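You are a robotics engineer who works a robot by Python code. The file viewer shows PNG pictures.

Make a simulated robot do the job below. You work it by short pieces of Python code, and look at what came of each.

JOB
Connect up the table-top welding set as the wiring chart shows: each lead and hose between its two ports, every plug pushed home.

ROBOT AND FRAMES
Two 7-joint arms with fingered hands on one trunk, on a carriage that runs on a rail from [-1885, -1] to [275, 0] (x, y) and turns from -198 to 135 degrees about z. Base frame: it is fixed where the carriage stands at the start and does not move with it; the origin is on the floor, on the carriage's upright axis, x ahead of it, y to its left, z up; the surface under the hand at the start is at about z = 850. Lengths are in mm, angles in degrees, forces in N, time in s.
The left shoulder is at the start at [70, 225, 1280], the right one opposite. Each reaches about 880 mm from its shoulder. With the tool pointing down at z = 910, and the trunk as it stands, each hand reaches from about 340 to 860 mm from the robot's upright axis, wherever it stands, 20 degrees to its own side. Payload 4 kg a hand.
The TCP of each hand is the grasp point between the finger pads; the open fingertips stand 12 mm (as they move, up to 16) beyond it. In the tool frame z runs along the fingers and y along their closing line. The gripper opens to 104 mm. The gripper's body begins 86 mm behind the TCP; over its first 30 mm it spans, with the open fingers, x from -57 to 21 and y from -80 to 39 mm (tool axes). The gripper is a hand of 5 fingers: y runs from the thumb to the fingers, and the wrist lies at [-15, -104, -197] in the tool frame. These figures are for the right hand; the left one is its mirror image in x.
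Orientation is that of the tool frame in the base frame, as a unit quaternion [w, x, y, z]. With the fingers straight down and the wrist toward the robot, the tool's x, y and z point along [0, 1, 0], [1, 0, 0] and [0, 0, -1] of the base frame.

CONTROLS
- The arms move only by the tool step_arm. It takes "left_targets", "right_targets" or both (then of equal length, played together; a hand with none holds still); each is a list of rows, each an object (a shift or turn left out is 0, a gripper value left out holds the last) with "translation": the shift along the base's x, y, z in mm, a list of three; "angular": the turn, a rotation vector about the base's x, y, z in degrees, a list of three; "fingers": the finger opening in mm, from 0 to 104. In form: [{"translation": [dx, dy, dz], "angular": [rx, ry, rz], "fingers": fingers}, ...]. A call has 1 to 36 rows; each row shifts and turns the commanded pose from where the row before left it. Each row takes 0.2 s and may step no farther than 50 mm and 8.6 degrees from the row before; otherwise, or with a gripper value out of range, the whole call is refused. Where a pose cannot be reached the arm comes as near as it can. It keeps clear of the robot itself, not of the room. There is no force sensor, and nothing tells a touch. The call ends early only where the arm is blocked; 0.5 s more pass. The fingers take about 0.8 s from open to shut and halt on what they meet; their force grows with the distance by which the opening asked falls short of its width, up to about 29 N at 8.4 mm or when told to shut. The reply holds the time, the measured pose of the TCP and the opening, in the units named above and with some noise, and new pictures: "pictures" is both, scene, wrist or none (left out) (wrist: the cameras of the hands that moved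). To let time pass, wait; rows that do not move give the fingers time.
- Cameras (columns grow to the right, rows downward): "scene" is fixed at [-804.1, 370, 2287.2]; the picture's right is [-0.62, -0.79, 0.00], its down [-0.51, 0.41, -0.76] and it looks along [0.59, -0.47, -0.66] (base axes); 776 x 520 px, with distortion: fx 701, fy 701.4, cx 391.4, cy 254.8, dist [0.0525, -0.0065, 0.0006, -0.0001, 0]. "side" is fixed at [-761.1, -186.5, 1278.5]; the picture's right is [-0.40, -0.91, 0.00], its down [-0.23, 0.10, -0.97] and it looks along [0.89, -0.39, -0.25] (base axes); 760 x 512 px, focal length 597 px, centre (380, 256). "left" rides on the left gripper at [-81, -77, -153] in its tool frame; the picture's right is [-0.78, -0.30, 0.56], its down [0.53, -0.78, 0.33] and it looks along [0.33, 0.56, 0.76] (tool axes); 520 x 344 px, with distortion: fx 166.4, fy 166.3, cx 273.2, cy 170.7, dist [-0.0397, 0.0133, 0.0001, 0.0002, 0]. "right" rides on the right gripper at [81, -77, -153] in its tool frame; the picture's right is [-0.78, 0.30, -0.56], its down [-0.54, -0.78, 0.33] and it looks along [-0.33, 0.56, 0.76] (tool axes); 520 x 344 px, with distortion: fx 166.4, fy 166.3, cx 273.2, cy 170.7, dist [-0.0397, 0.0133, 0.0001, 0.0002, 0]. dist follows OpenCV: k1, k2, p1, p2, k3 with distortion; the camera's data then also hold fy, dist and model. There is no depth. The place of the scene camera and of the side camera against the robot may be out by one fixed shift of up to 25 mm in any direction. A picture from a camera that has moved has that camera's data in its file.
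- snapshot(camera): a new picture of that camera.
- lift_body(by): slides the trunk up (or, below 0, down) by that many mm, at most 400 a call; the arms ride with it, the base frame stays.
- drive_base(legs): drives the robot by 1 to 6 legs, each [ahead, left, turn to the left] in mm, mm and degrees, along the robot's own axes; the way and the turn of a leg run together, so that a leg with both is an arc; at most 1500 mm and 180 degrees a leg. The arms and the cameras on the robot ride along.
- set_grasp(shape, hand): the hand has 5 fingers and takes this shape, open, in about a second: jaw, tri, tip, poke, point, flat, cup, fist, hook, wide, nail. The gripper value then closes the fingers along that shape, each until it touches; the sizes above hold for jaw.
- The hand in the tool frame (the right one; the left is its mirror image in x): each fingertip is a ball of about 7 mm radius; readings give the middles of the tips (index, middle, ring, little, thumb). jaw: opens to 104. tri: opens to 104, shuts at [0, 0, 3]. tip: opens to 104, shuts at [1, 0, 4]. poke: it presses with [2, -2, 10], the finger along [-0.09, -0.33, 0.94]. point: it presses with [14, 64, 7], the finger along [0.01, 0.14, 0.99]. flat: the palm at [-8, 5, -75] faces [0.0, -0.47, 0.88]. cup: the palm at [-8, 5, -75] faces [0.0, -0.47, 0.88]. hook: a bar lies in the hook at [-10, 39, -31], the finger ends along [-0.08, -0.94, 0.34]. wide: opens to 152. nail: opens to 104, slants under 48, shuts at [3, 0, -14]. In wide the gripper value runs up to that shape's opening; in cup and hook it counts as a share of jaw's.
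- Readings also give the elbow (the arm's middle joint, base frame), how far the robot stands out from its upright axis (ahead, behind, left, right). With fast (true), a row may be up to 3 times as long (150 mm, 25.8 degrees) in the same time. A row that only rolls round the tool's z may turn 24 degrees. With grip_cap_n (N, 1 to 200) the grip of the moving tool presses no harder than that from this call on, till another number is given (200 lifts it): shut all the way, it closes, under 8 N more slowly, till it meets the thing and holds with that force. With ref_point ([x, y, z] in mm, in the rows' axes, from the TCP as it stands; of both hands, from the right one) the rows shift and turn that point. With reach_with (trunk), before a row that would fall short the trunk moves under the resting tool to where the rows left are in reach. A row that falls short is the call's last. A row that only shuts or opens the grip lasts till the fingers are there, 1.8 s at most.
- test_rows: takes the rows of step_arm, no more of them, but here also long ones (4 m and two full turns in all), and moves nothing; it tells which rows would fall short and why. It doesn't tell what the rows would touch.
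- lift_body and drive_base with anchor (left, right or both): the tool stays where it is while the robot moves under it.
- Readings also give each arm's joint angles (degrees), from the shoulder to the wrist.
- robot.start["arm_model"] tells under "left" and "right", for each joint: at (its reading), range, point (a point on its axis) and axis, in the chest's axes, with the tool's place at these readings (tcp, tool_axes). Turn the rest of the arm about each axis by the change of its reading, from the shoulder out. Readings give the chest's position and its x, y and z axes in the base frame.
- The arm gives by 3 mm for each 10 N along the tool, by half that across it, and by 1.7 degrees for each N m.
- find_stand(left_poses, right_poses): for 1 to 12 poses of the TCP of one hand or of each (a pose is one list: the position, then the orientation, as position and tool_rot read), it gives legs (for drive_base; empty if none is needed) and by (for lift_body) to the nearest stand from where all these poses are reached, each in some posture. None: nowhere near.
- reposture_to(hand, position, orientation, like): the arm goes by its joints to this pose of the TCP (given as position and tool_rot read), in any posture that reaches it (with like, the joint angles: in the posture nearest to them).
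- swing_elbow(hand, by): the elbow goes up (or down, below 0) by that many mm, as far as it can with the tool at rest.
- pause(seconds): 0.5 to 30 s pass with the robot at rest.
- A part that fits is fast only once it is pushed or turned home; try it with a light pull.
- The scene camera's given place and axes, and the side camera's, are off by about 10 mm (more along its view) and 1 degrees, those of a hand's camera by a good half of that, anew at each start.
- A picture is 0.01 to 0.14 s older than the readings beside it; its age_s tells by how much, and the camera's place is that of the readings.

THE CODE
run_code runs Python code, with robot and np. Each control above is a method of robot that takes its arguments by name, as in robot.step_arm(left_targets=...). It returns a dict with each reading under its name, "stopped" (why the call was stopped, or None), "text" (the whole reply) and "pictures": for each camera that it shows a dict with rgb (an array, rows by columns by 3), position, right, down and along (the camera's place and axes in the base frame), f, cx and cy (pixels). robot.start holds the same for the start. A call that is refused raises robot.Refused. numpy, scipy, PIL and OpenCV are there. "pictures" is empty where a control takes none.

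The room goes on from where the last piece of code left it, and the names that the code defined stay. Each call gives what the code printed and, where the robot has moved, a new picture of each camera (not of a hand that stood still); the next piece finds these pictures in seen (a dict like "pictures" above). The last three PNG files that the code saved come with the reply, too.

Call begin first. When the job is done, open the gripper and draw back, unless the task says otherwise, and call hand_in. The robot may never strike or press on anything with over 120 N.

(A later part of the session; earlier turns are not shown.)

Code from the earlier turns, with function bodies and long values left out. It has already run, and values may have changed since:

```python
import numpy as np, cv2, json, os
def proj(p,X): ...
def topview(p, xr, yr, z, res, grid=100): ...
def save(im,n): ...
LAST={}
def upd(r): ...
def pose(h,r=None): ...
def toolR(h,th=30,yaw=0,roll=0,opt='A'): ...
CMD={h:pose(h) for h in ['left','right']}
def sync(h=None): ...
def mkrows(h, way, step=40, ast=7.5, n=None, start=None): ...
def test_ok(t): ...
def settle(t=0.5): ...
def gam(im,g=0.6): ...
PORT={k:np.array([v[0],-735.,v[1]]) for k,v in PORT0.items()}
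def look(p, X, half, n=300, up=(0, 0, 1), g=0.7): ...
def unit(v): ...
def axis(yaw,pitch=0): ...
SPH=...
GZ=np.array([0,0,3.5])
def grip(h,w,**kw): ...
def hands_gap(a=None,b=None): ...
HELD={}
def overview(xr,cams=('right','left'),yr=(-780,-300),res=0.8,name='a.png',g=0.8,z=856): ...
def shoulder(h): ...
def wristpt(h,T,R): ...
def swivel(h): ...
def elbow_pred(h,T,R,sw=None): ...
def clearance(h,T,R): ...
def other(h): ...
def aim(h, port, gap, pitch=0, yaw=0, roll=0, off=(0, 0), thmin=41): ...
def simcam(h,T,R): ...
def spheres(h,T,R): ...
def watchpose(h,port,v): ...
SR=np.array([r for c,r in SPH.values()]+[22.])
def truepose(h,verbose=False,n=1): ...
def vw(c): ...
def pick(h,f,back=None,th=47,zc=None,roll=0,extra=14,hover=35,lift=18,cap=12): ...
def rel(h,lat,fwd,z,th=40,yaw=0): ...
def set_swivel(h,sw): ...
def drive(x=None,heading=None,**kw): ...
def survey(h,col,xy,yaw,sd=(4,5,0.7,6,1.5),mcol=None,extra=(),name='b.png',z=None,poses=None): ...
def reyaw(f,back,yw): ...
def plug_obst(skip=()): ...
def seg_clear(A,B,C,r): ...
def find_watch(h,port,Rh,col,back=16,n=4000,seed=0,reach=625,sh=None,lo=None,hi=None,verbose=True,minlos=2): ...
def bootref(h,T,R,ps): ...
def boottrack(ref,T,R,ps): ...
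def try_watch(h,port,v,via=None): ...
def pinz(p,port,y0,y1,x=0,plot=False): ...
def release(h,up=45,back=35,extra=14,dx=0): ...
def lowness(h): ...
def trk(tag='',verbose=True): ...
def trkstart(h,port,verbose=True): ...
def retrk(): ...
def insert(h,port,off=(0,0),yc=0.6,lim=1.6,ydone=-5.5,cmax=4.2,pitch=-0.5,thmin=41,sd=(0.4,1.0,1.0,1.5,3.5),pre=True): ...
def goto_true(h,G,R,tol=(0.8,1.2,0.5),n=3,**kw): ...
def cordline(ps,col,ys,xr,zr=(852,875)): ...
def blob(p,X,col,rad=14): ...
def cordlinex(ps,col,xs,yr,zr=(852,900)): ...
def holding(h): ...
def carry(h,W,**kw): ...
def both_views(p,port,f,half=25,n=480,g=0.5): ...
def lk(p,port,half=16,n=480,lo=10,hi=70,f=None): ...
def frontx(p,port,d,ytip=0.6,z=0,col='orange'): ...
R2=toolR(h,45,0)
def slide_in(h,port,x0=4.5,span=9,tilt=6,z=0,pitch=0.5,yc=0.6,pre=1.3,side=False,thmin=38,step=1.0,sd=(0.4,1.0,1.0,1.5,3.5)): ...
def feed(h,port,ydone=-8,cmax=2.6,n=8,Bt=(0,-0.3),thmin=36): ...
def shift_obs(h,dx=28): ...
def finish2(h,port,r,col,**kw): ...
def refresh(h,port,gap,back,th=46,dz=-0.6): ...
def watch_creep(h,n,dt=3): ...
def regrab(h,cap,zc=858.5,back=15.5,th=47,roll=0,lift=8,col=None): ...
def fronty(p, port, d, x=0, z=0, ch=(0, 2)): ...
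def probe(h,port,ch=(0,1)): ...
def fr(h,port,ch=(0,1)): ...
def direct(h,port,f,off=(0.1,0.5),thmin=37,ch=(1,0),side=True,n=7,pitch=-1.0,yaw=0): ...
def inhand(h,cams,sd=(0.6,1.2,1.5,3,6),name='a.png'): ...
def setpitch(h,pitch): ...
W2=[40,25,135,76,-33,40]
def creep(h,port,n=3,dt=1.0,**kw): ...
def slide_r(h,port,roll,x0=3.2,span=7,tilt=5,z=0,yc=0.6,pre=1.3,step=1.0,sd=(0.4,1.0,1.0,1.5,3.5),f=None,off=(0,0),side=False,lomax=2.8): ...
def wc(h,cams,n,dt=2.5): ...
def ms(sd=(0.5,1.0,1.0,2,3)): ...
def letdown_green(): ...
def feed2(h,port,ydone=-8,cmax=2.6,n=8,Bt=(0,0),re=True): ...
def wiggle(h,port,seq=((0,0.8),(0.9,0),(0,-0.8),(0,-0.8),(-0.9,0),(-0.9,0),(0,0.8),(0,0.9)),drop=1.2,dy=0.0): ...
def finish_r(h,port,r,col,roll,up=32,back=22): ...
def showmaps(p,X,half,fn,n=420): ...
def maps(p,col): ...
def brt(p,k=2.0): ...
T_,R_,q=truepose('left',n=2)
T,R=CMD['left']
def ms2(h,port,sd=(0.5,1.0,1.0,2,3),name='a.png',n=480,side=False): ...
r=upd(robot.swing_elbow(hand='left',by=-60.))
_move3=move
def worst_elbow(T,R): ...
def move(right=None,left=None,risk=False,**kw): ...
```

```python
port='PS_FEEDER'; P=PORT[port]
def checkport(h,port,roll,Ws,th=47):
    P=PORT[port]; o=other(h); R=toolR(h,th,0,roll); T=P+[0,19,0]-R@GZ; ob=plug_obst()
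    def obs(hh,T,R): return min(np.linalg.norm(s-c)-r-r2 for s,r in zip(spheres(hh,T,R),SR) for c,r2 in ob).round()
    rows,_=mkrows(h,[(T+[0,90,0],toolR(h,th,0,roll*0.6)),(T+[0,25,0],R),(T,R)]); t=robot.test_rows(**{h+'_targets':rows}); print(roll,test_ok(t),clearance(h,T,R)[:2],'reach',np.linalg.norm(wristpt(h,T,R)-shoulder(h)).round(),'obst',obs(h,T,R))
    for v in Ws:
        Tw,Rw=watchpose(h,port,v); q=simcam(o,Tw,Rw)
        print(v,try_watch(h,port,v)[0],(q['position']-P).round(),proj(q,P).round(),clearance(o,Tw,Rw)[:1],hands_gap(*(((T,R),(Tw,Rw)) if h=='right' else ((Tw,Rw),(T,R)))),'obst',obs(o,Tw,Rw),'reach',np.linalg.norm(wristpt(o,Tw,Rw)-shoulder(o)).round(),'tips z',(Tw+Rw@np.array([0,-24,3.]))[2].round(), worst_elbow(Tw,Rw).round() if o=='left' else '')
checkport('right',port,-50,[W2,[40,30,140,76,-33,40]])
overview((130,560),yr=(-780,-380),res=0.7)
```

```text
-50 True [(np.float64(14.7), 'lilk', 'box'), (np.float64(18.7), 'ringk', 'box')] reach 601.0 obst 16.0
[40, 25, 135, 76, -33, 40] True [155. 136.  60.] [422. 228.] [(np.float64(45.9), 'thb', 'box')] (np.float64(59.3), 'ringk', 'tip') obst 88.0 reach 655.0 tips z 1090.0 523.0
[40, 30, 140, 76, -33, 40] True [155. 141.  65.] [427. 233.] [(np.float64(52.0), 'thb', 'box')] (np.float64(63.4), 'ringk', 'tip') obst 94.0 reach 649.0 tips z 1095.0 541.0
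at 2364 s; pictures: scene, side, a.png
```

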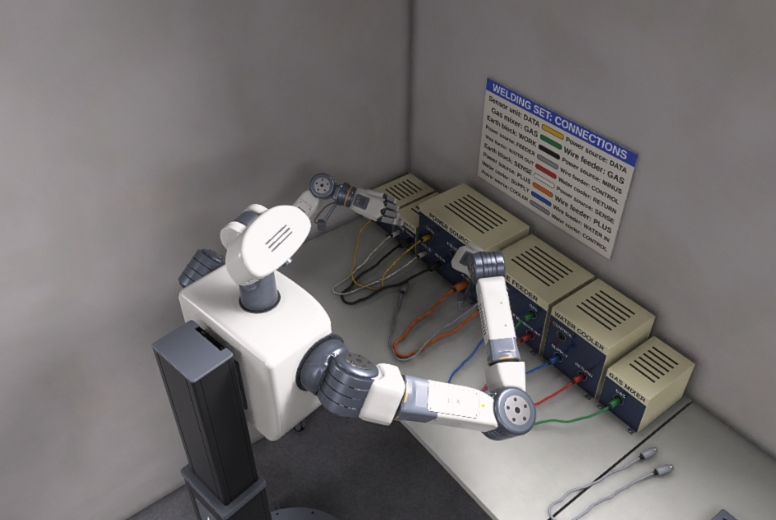

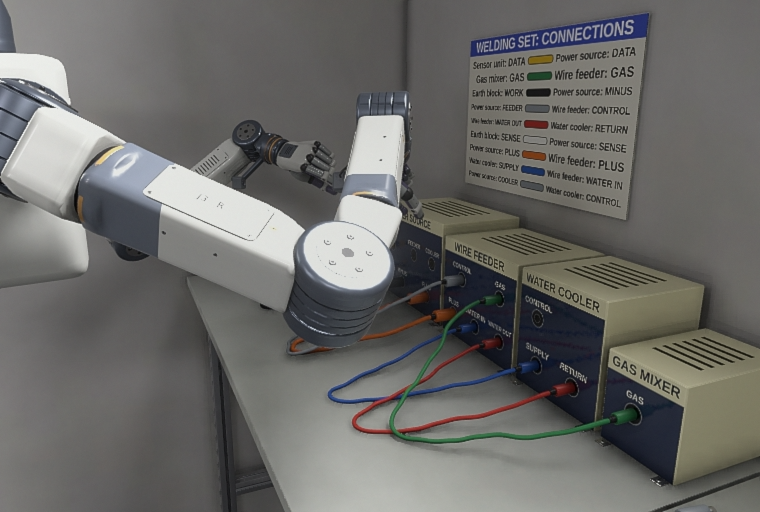

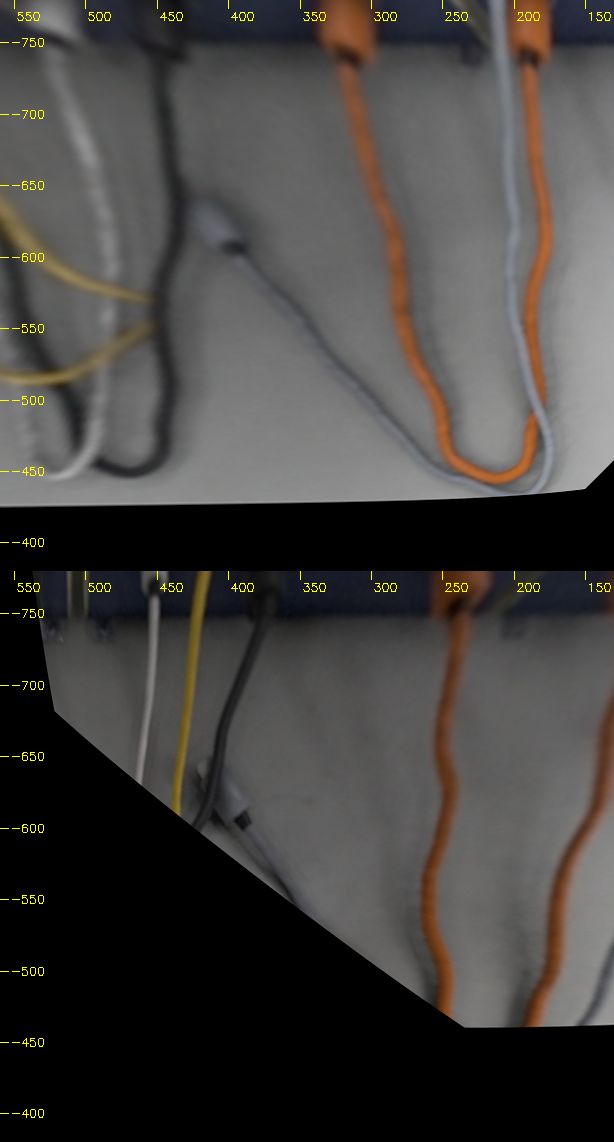

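```python
drive(heading=-84)
move(left=(np.array([500,-660,1125.]),toolR('left',58,-22,22)),quiet=True,step=25); settle(); print(swivel('left'),LAST['left_elbow'])
move(right=(np.array([350,-610,1020.]),toolR('right',38,15,0)),quiet=True,step=35); settle()
f=survey('right','grey',(415,-633),38,sd=(5,5,0.4,7,1.0),mcol='greyt',poses=[((-10,5,85),28,15),((-5,3,50),45,32)])
save(gam(topview(LAST['vs'][0],(300,520),(-720,-500),860,0.4,20),0.6),'a.png')
```

```text
drive None [141.6, -1.9, -84.4] [  87.1 -628.5 1110.2] [ 384.  -618.9 1110.6]
(21, 130, 609) [570.7, -280.4, 1098.6]
grey F [ 413.8 -633.9  860.1] yp [35.  -0.2] n [34, 44] score 28
at 2373 s; pictures: scene, right, left, side, b.png, a.png
```

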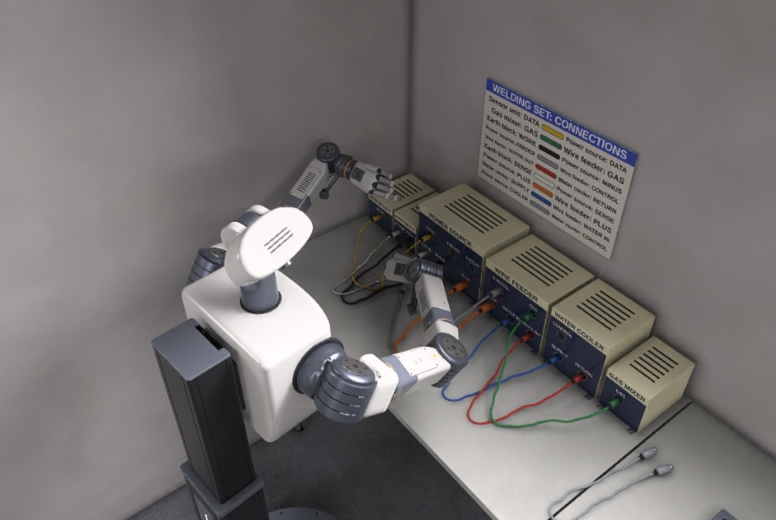

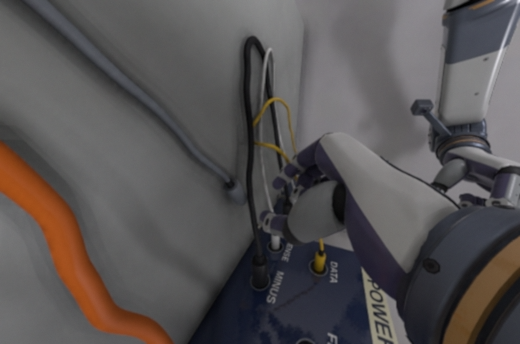

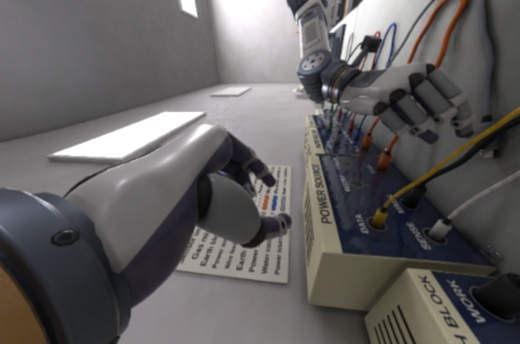

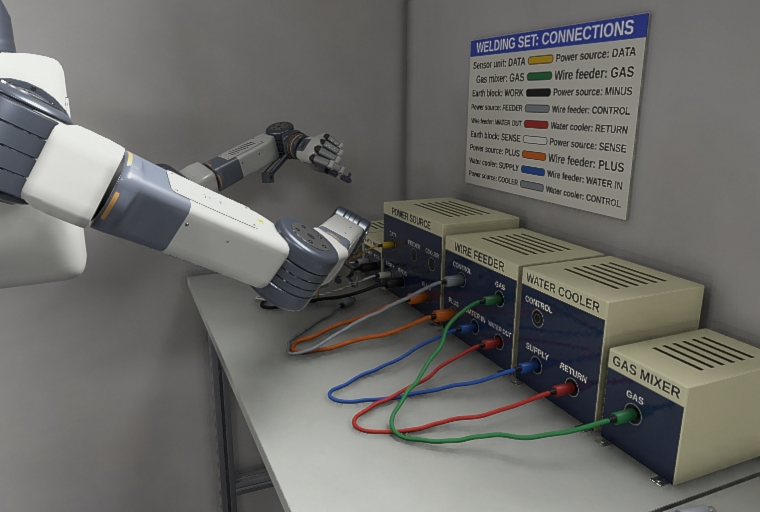

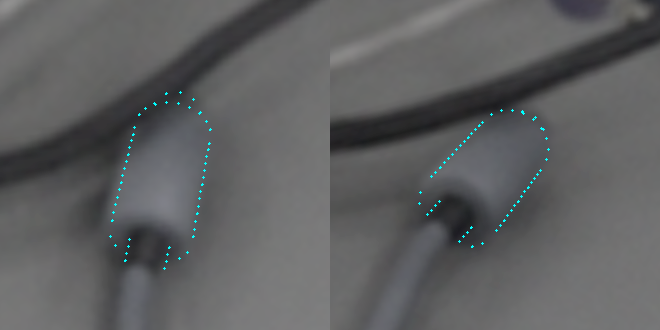

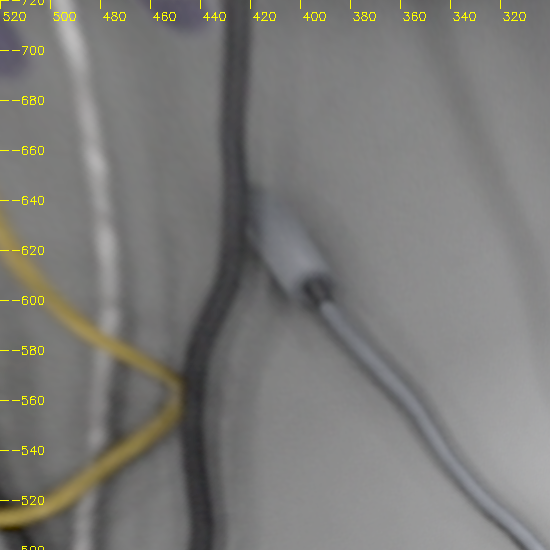

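```python
f['F'][2]=860.5; f['yp']=np.array([35.,0])
pick('right',f,back=24.5,cap=12,th=47,zc=859.7,extra=8,lift=0.3,roll=1); settle(0.6)
T_,R_,q=truepose('right',n=2); print('pinch at grip',T_+R_@GZ)
T,R=CMD['right']; R2=toolR('right',47,24)
move(right=[(T-axis(35)*14+[0,0,1.5],R),(np.array([360,-612,866.])-R2@GZ,R2)],quiet=True,step=8); settle()
HELD['right']['col']='greyt'
fh=inhand('right',['side'],sd=(0.6,0.8,1.2,3,2)); print(LAST['right_fingertips'],LAST['right_width'])
```

```text
right pick err [ 1.1 -1.9  4.3] w 4.8 [1.8, 2.2, 2.9] [-9.0, -13.5, 1.3]
Traceback (most recent call last):
  File "code356", line 2, in <module>
    pick('right',f,back=24.5,cap=12,th=47,zc=859.7,extra=8,lift=0.3,roll=1); settle(0.6)
    ~~~~^^^^^^^^^^^^^^^^^^^^^^^^^^^^^^^^^^^^^^^^^^^^^^^^^^^^^^^^^^^^^^^^^^^
RuntimeError: pick failed
at 2381 s; pictures: scene, right, side
```

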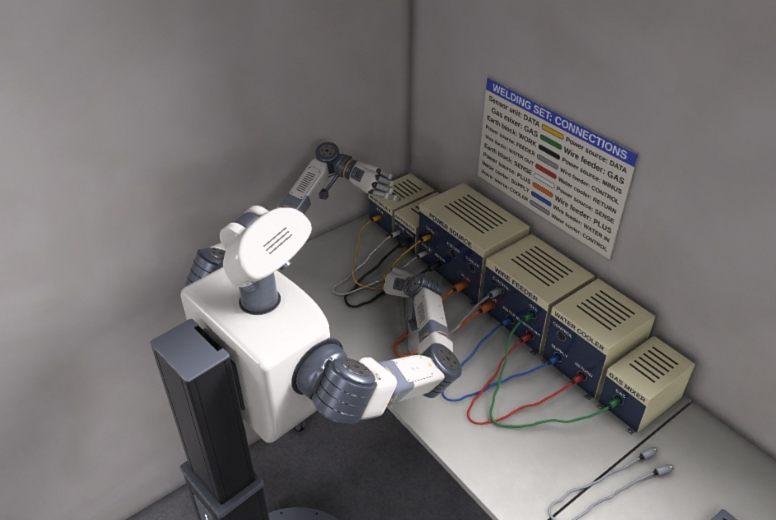

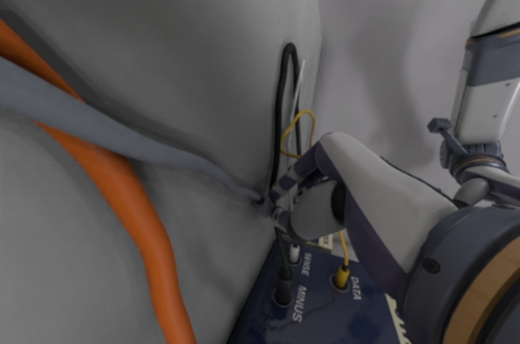

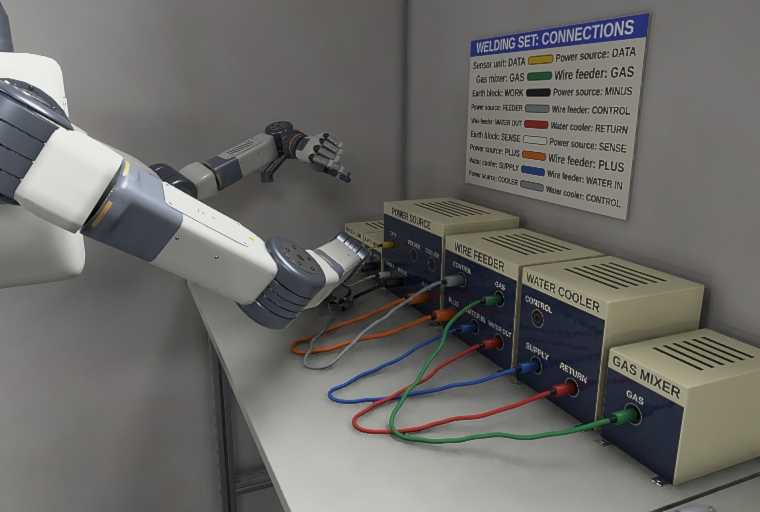

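```python
T_,R_,q=truepose('right',n=2); q['nomask']=True; c=T_+R_@GZ; print(c,CMD['right'][0]+CMD['right'][1]@GZ,LAST['right_fingertips'])
im1=look(brt(q),c,60,520,g=0.9)[0]; pl=vw('left'); im2=look(brt(pl),c,60,520,g=0.9)[0]
T,R=CMD['right']; move(right=(T+[0,0,10],R),quiet=True,step=5,test=False); settle(); grip('right',20)
move(right=(T+[-8,8,55],R),quiet=True,step=12); settle()
q2=vw('right'); save(np.hstack([im1,im2,look(brt(q2),c,60,520,g=0.9)[0]]),'a.png')
save(gam(topview(q2,(100,520),(-750,-400),860,0.6,50),0.6),'b.png'); print(LAST['right_fingertips'])
```

```text
[ 401.9 -611.6  866.5] [ 395.3 -611.4  857.4] [[1.8, 2.2, 2.9], [-8.3, -2.3, -58.6], [-25.1, -3.8, -65.4], [-36.6, -6.9, -69.8], [-9.0, -13.5, 1.3]]
[[-0.3, 17.4, 4.6], [-8.6, -2.6, -47.2], [-24.2, -7.1, -55.3], [-36.8, -8.2, -62.2], [0.5, -18.0, 2.6]]
at 2385 s; pictures: scene, right, side, a.png, b.png
```

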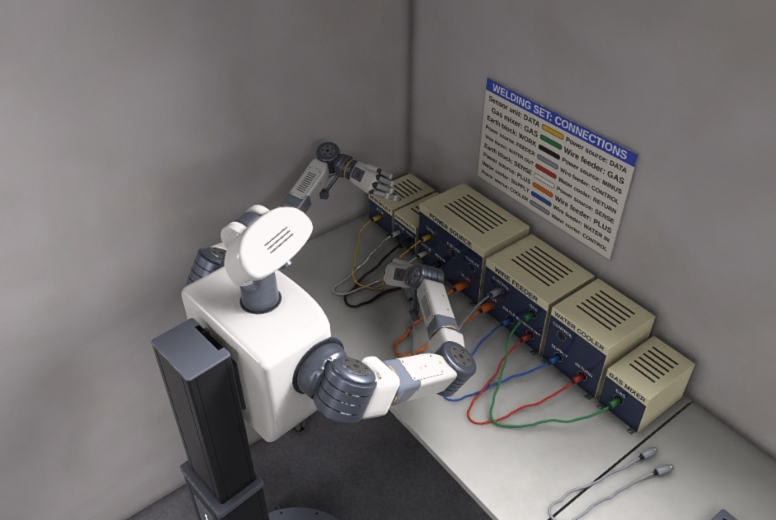

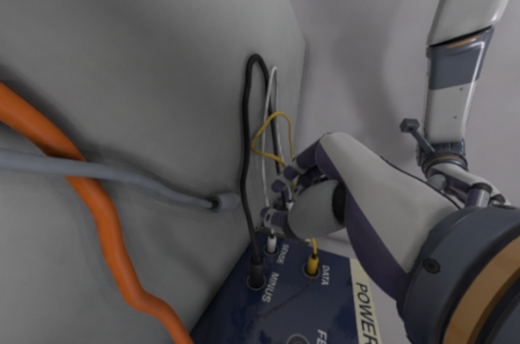

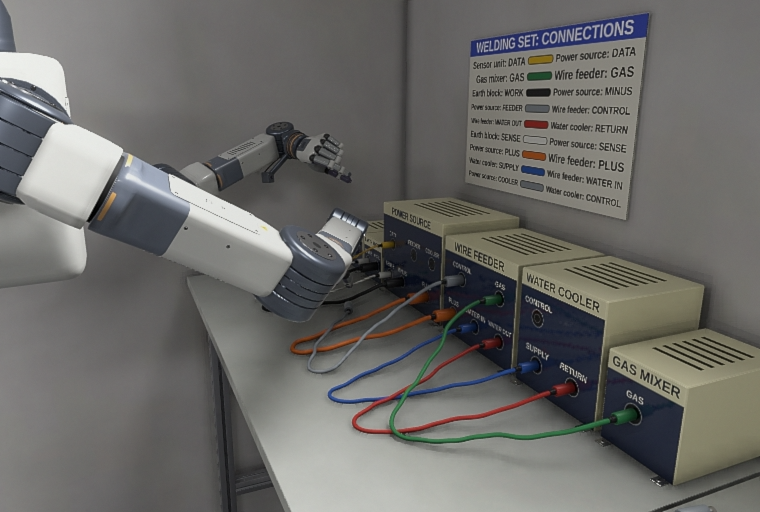

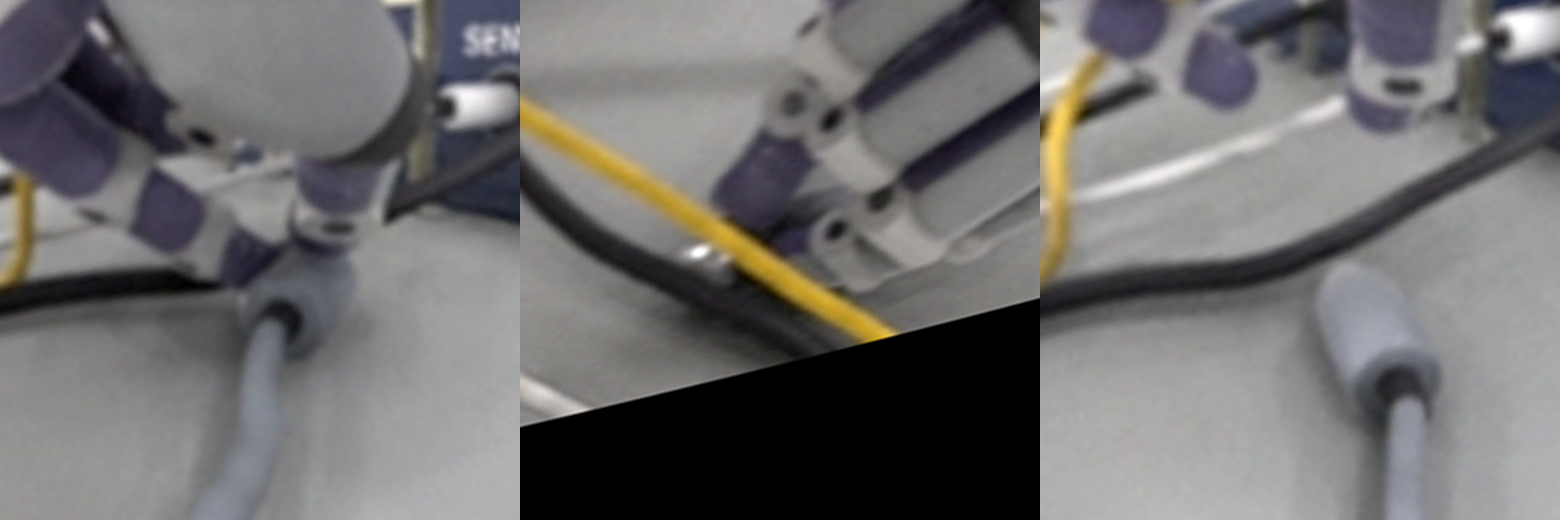

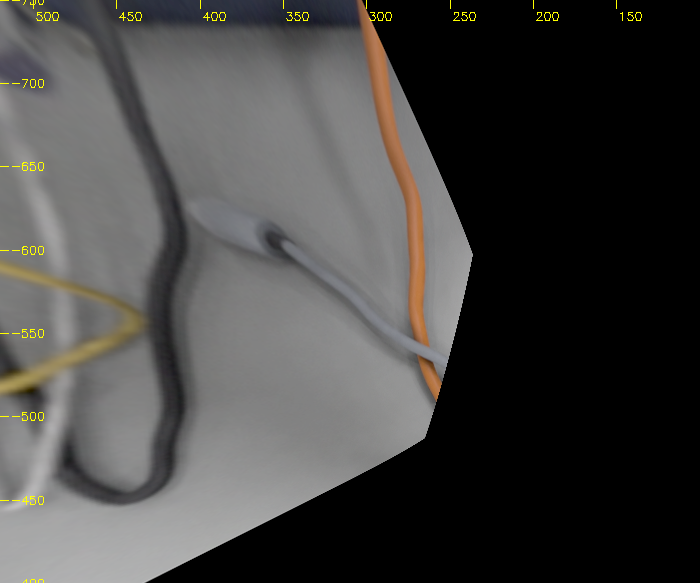

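```python
f=survey('right','grey',(391,-622),62,sd=(6,6,0.4,8,1.0),mcol='greyt',poses=[((-5,5,85),28,30),((-3,3,50),45,52)],extra=('side',))
yw=f['yp'][0]; R=toolR('right',47,yw); G=f['F']-axis(yw)*21; T=G-R@GZ
print(SPH.keys()); print(np.round(spheres('right',T,R)[[0,2,3,5,8]]))
rows,_=mkrows('right',[(T+[0,0,35],R),(T,R)]); print(robot.test_rows(right_targets=rows)['text'][:200])
```

```text
grey F [ 387.7 -616.8  859.9] yp [71.  -0.1] n [33, 33, 32] score 42
dict_keys(['cam', 'stalk', 'wrist', 'cuff', 'palm', 'lilk', 'ringk', 'midk', 'idxk', 'mcp', 'thb', 'mcp1', 'mcp2', 'mcp3', 'back', 'prox'])
[[ 173. -630.  909.]
 [ 205. -664. 1008.]
 [ 258. -638.  969.]
 [ 375. -578.  929.]
 [ 343. -557.  887.]]
right hand would fall short: row 4 (row 4: the arm is stretched; short by 32.0 mm and 0.0 degrees; the last pose is in reach with the trunk moved by -100.0 mm; with reach_with the robot looks for a pl
at 2389 s; pictures: scene, right, side, b.png
```

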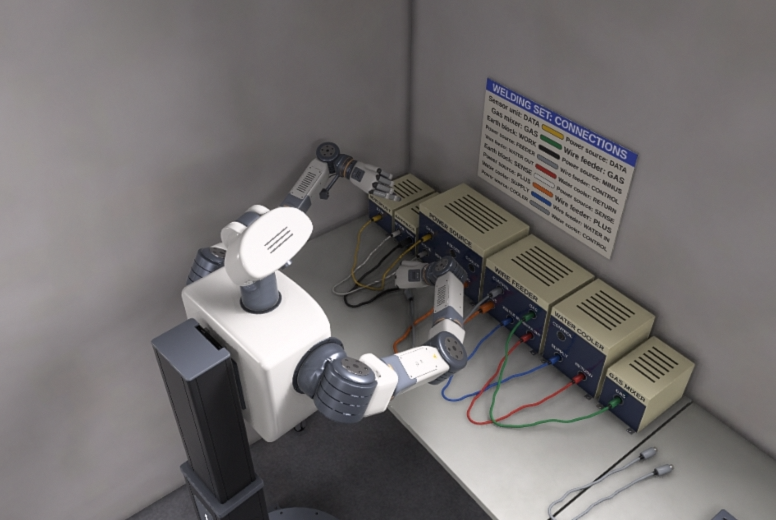

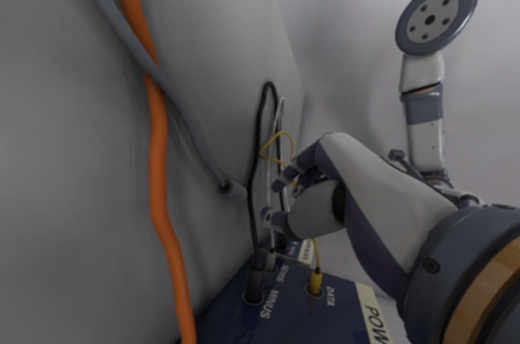

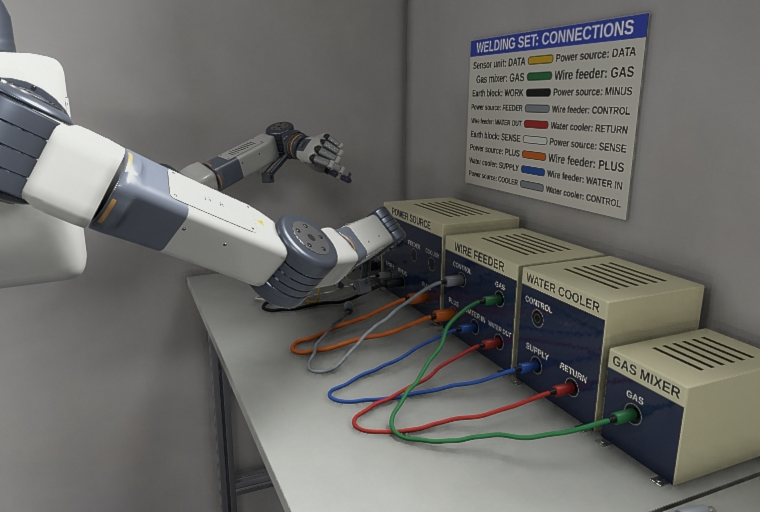

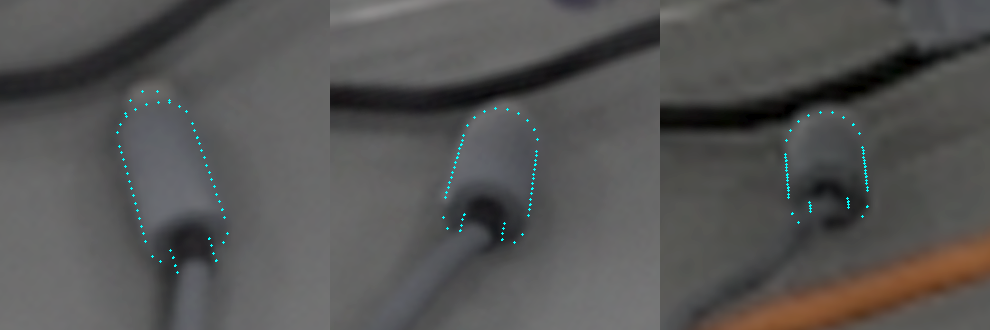

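```python
fo=dict(f); G=f['F']-axis(71)*17; G[2]=860.5
fo['yp']=np.array([54.,0]); fo['F']=G+axis(54)*17; fo['a']=axis(54)
R=toolR('right',47,54); T=G-R@GZ; rows,_=mkrows('right',[(T+[0,0,35],R),(T,R)]); t=robot.test_rows(right_targets=rows); print(t['text'][:100],np.round(spheres('right',T,R)[[0,2]]))
assert test_ok(t)
pick('right',fo,back=17,cap=12,th=47,zc=860.0,extra=15,lift=0.3); settle(0.5)
T,R=CMD['right']; R2=toolR('right',47,0)
move(right=[(T+[-10,0,4],toolR('right',47,42)),(np.array([345,-645,866.])-R2@GZ,R2)],quiet=True,step=8,ast=5); settle()
print(holding('right'),LAST['right_width'],LAST['right_fingertips'])
move(right=(np.array([345,-645,861.])-R2@GZ,R2),quiet=True,step=4); settle()
grip('right',32); settle(0.6); HELD.pop('right'); T,R=CMD['right']
move(right=(T+[0,6,50],R),quiet=True,step=12); settle()
q2=vw('right'); save(gam(topview(q2,(100,520),(-750,-400),860,0.6,50),0.6),'a.png')
```

```text
every row is in reach
right fingertips at the last pose, as now bent (base frame): [[384.0, -598.0,  [[ 179. -573.  909.]
 [ 200. -615. 1008.]]
right pick err [ 0.2 -0.1 -0.1] w 16.2 [1.7, 14.4, 3.9] [1.4, -15.4, 2.4]
True 16.2 [[1.7, 14.4, 3.9], [-8.4, -2.3, -58.1], [-24.8, -4.3, -66.6], [-38.0, -4.7, -70.8], [1.4, -15.4, 2.4]]
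at 2404 s; pictures: scene, right, side, a.png
```

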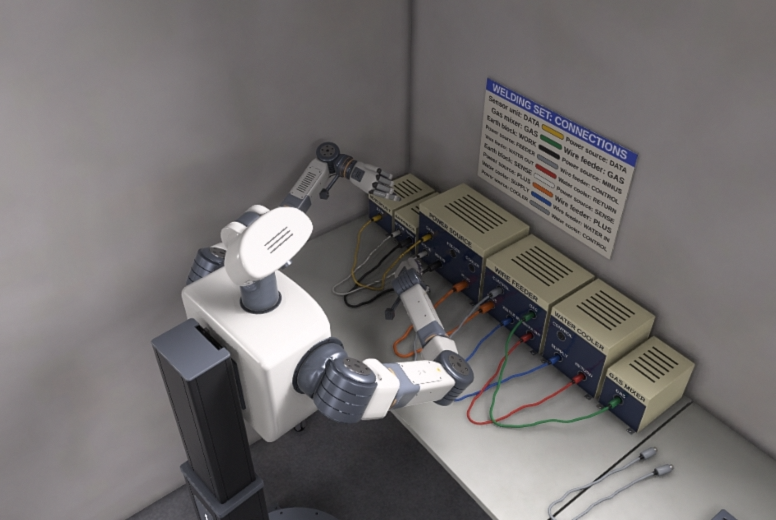

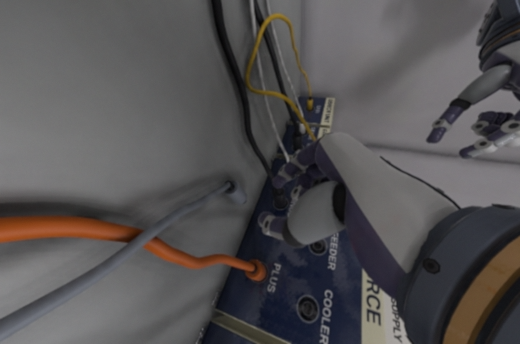

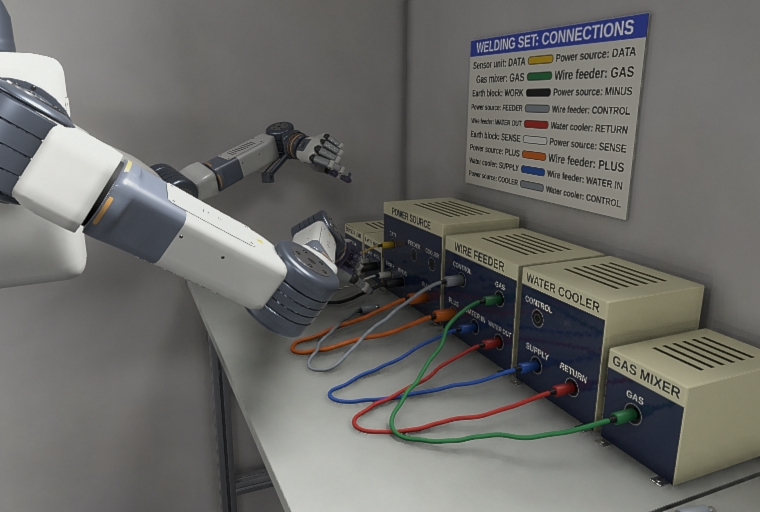

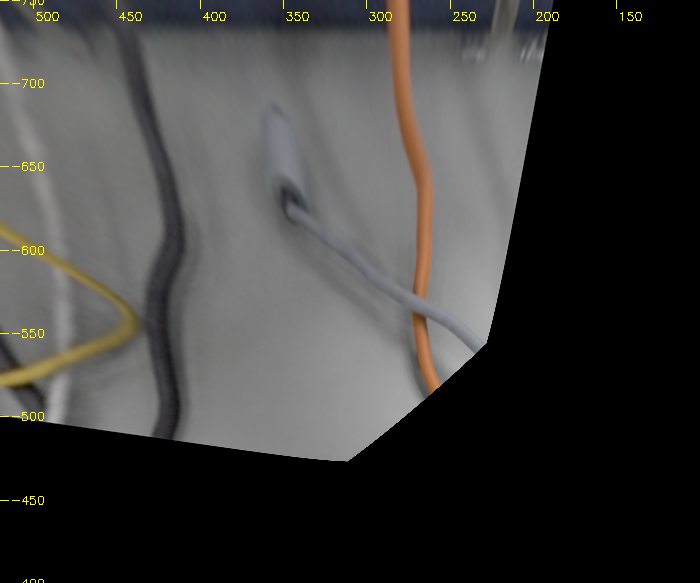

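```python
f=survey('right','grey',(351,-666),10,sd=(5,6,0.6,7,2.0),mcol='greyt',poses=[((15,5,80),28,0),((0,3,48),45,10)],extra=('side',))
W3=[40,30,140,76,-33,40]
move(left=[(np.array([440,-700,1120.]),toolR('left',68,-28,32)),watchpose('right',port,W3)],quiet=True,step=25); settle(); print(swivel('left'),LAST['left_elbow'],hands_gap())
```

```text
grey F [ 349.9 -664.4  861.3] yp [7.  0.2] n [39, 39, 39] score 59
(6, 91, 635) [483.0, -321.2, 1081.9] (np.float64(89.2), 'mcp', 'cam')
at 2410 s; pictures: scene, right, left, side, b.png
```

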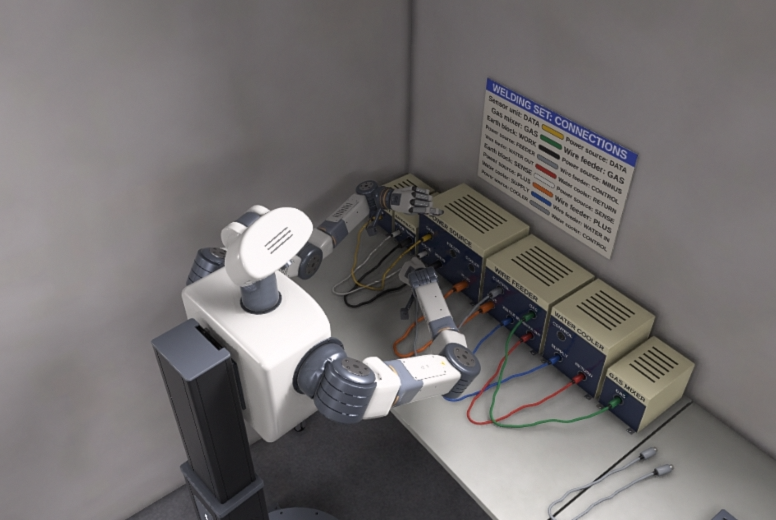

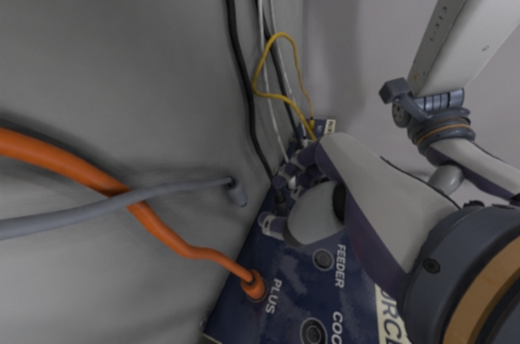

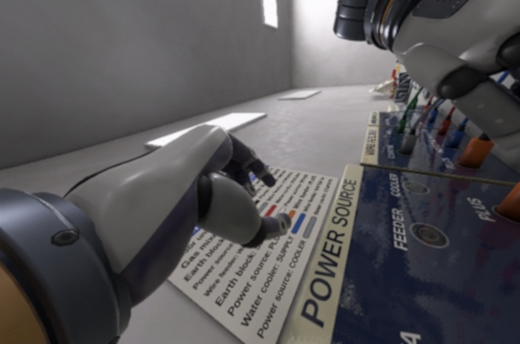

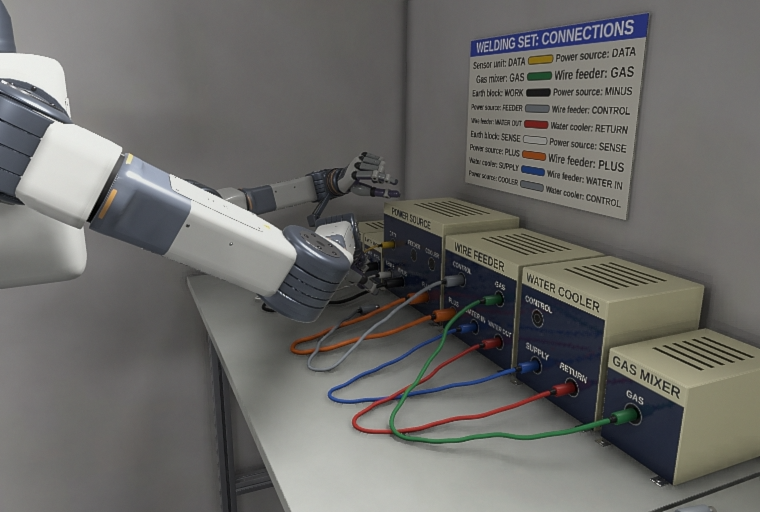

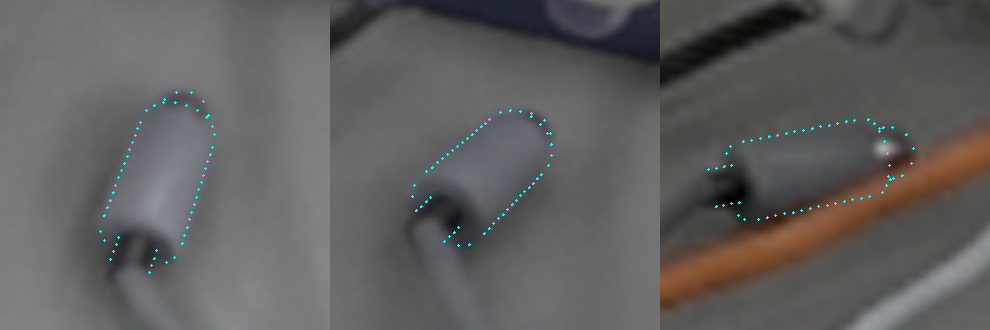

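```python
f['F'][2]=860.8; f['yp']=np.array([7.,0])
pick('right',f,back=20.5,cap=12,th=48,zc=860.1,extra=11,lift=0.3); settle(0.6)
T_,R_,q=truepose('right',n=2); zg=(T_+R_@GZ)[2]; print('pinch at grip',T_+R_@GZ)
if 859.2<zg<860.9:
    g=HELD['right']; g['col']='greyh'; setpitch('right',-2)
    ROLL=-50
    Ta,Ra=aim('right',port,11,roll=ROLL,pitch=-1,off=(0,-1))
    W=[(CMD['right'][0]+[0,0,8],None),(np.array([346,-645,905.]),toolR('right',48,5,-12)),(np.array([342,-672,957.]),toolR('right',48,2,-40)),(Ta,Ra)]
    carry('right',[W],step=20,ast=7); settle()
    f1=ms2('right',port,(0.7,1.2,1.2,3,4)); settle(0.8); f=ms2('right',port); save(np.vstack([f1['im'],f['im']]),'a.png')
```

```text
right pick err [-0.5  0.7 -0.7] w 16.7 [1.6, 13.4, 4.3] [-0.3, -14.3, 2.2]
pinch at grip [ 346.9 -643.5  859.4]
t 2419.6 tip [ 2.7  9.9 -0.7] yp [-0.9 -1.4] low (-0.6, 20.1) in-hand [-1.6 -1.3] lag [ 3.  -2.8  1.5] w 16.7
t 2420.4 tip [ 3.2 10.6 -1.7] yp [ 0.1 -2.7] low (-0.4, 19.5) in-hand [-1.9 -2.9] lag [ 2.8 -2.9  1.3] w 16.7
at 2420 s; pictures: scene, right, side, a.png
```

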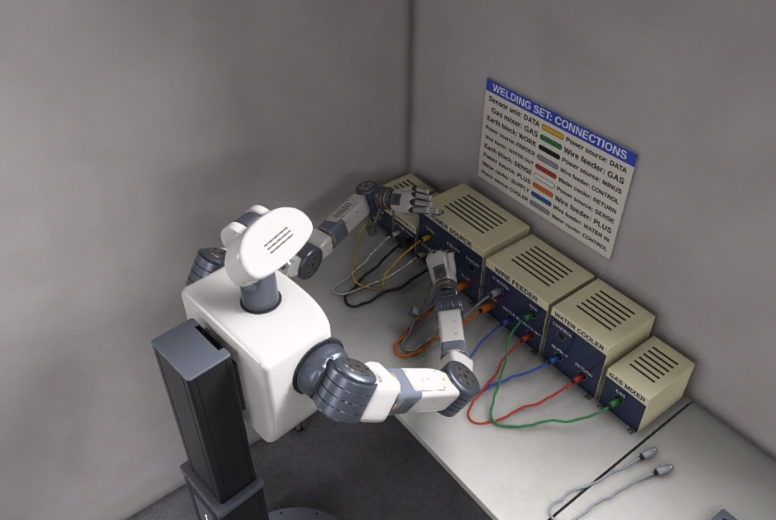

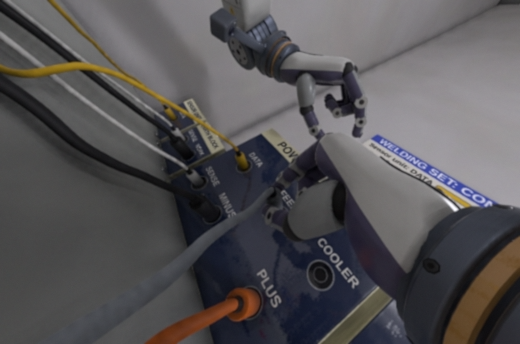

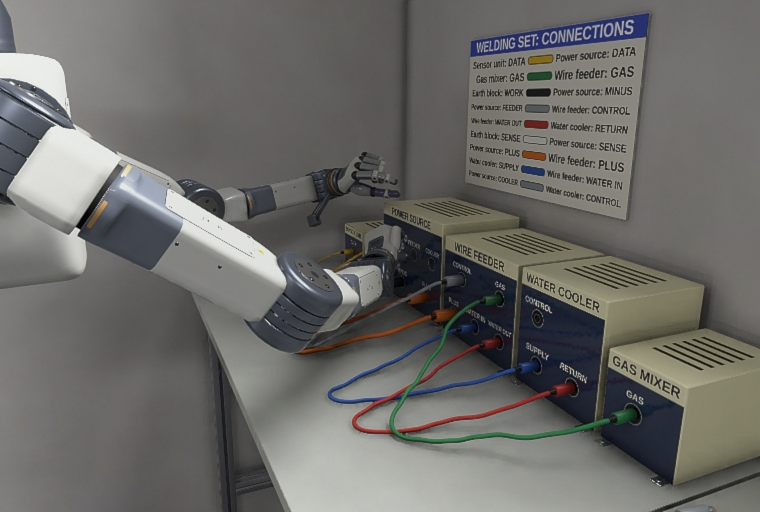

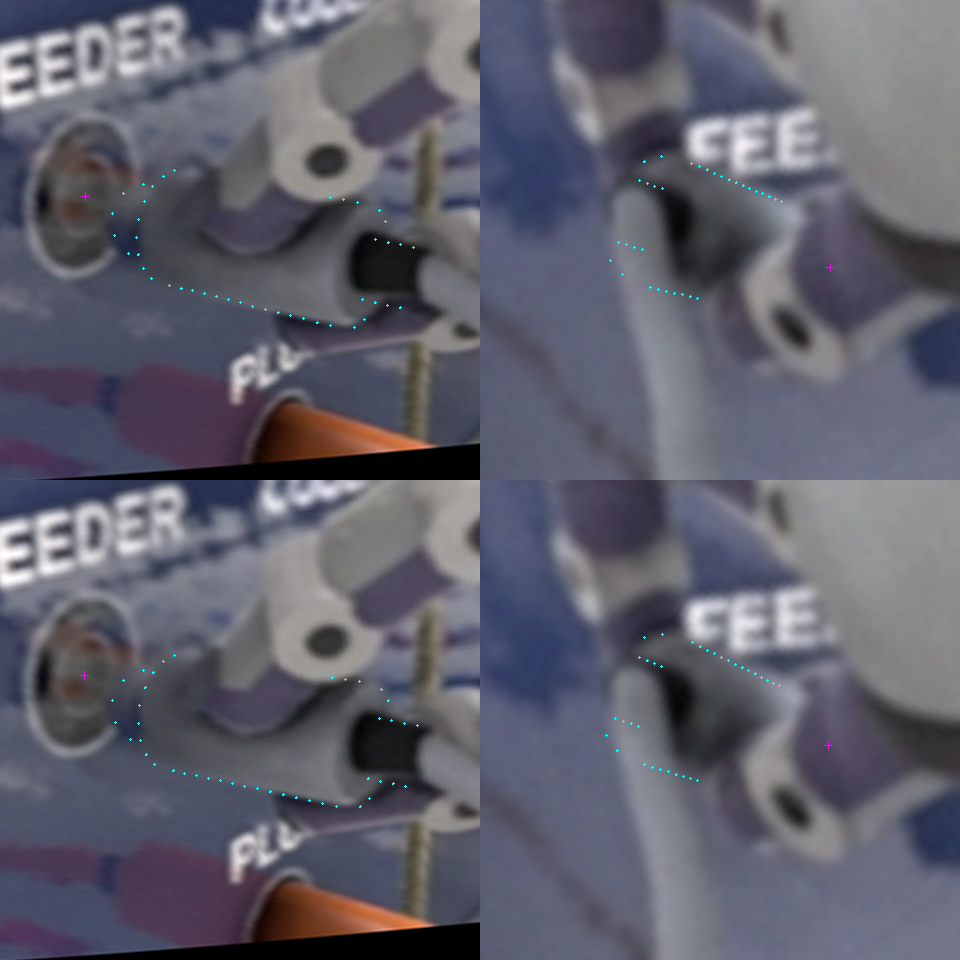

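```python
def big(f,p,half=27,n=760,k=2.4,dots=True,ctr=None):
    c=f['F']-f['a']*16 if ctr is None else ctr
    pp=brt(p,k); pp['nomask']=True
    im,to,_=look(pp,c,half,n,g=1.0); im=np.clip((im.astype(float)-30)*1.3,0,255).astype(np.uint8)
    if dots:
        d=f['d']; e1=unit(np.cross(f['a'],[0,0,1])); e2=np.cross(f['a'],e1); ph=np.linspace(0,2*np.pi,28)[:-1]
        for s,r,colr in ((0,9.4,(0,255,255)),(-33.5,9.4,(255,255,0)),(-33.5,4.5,(255,0,0)),(9.7,6,(0,255,0))):
            Q=f['F']+f['a']*s+r*(np.cos(ph)[:,None]*e1+np.sin(ph)[:,None]*e2)
            for i,j in to(Q): cv2.circle(im,(int(round(i)),int(round(j))),1,colr,-1)
    return im
save(np.hstack([big(f,p) for p in f['ps']]),'a.png')
save(np.hstack([big(f,p,dots=False) for p in f['ps']]),'b.png')
for p in f['ps']: print(p['position']-P,p.get('nm'))
```

```text
[153.7 140.7  66.1] 12
[-82.5 207.4 -28.1] 19
at 2420 s; pictures: a.png, b.png
```

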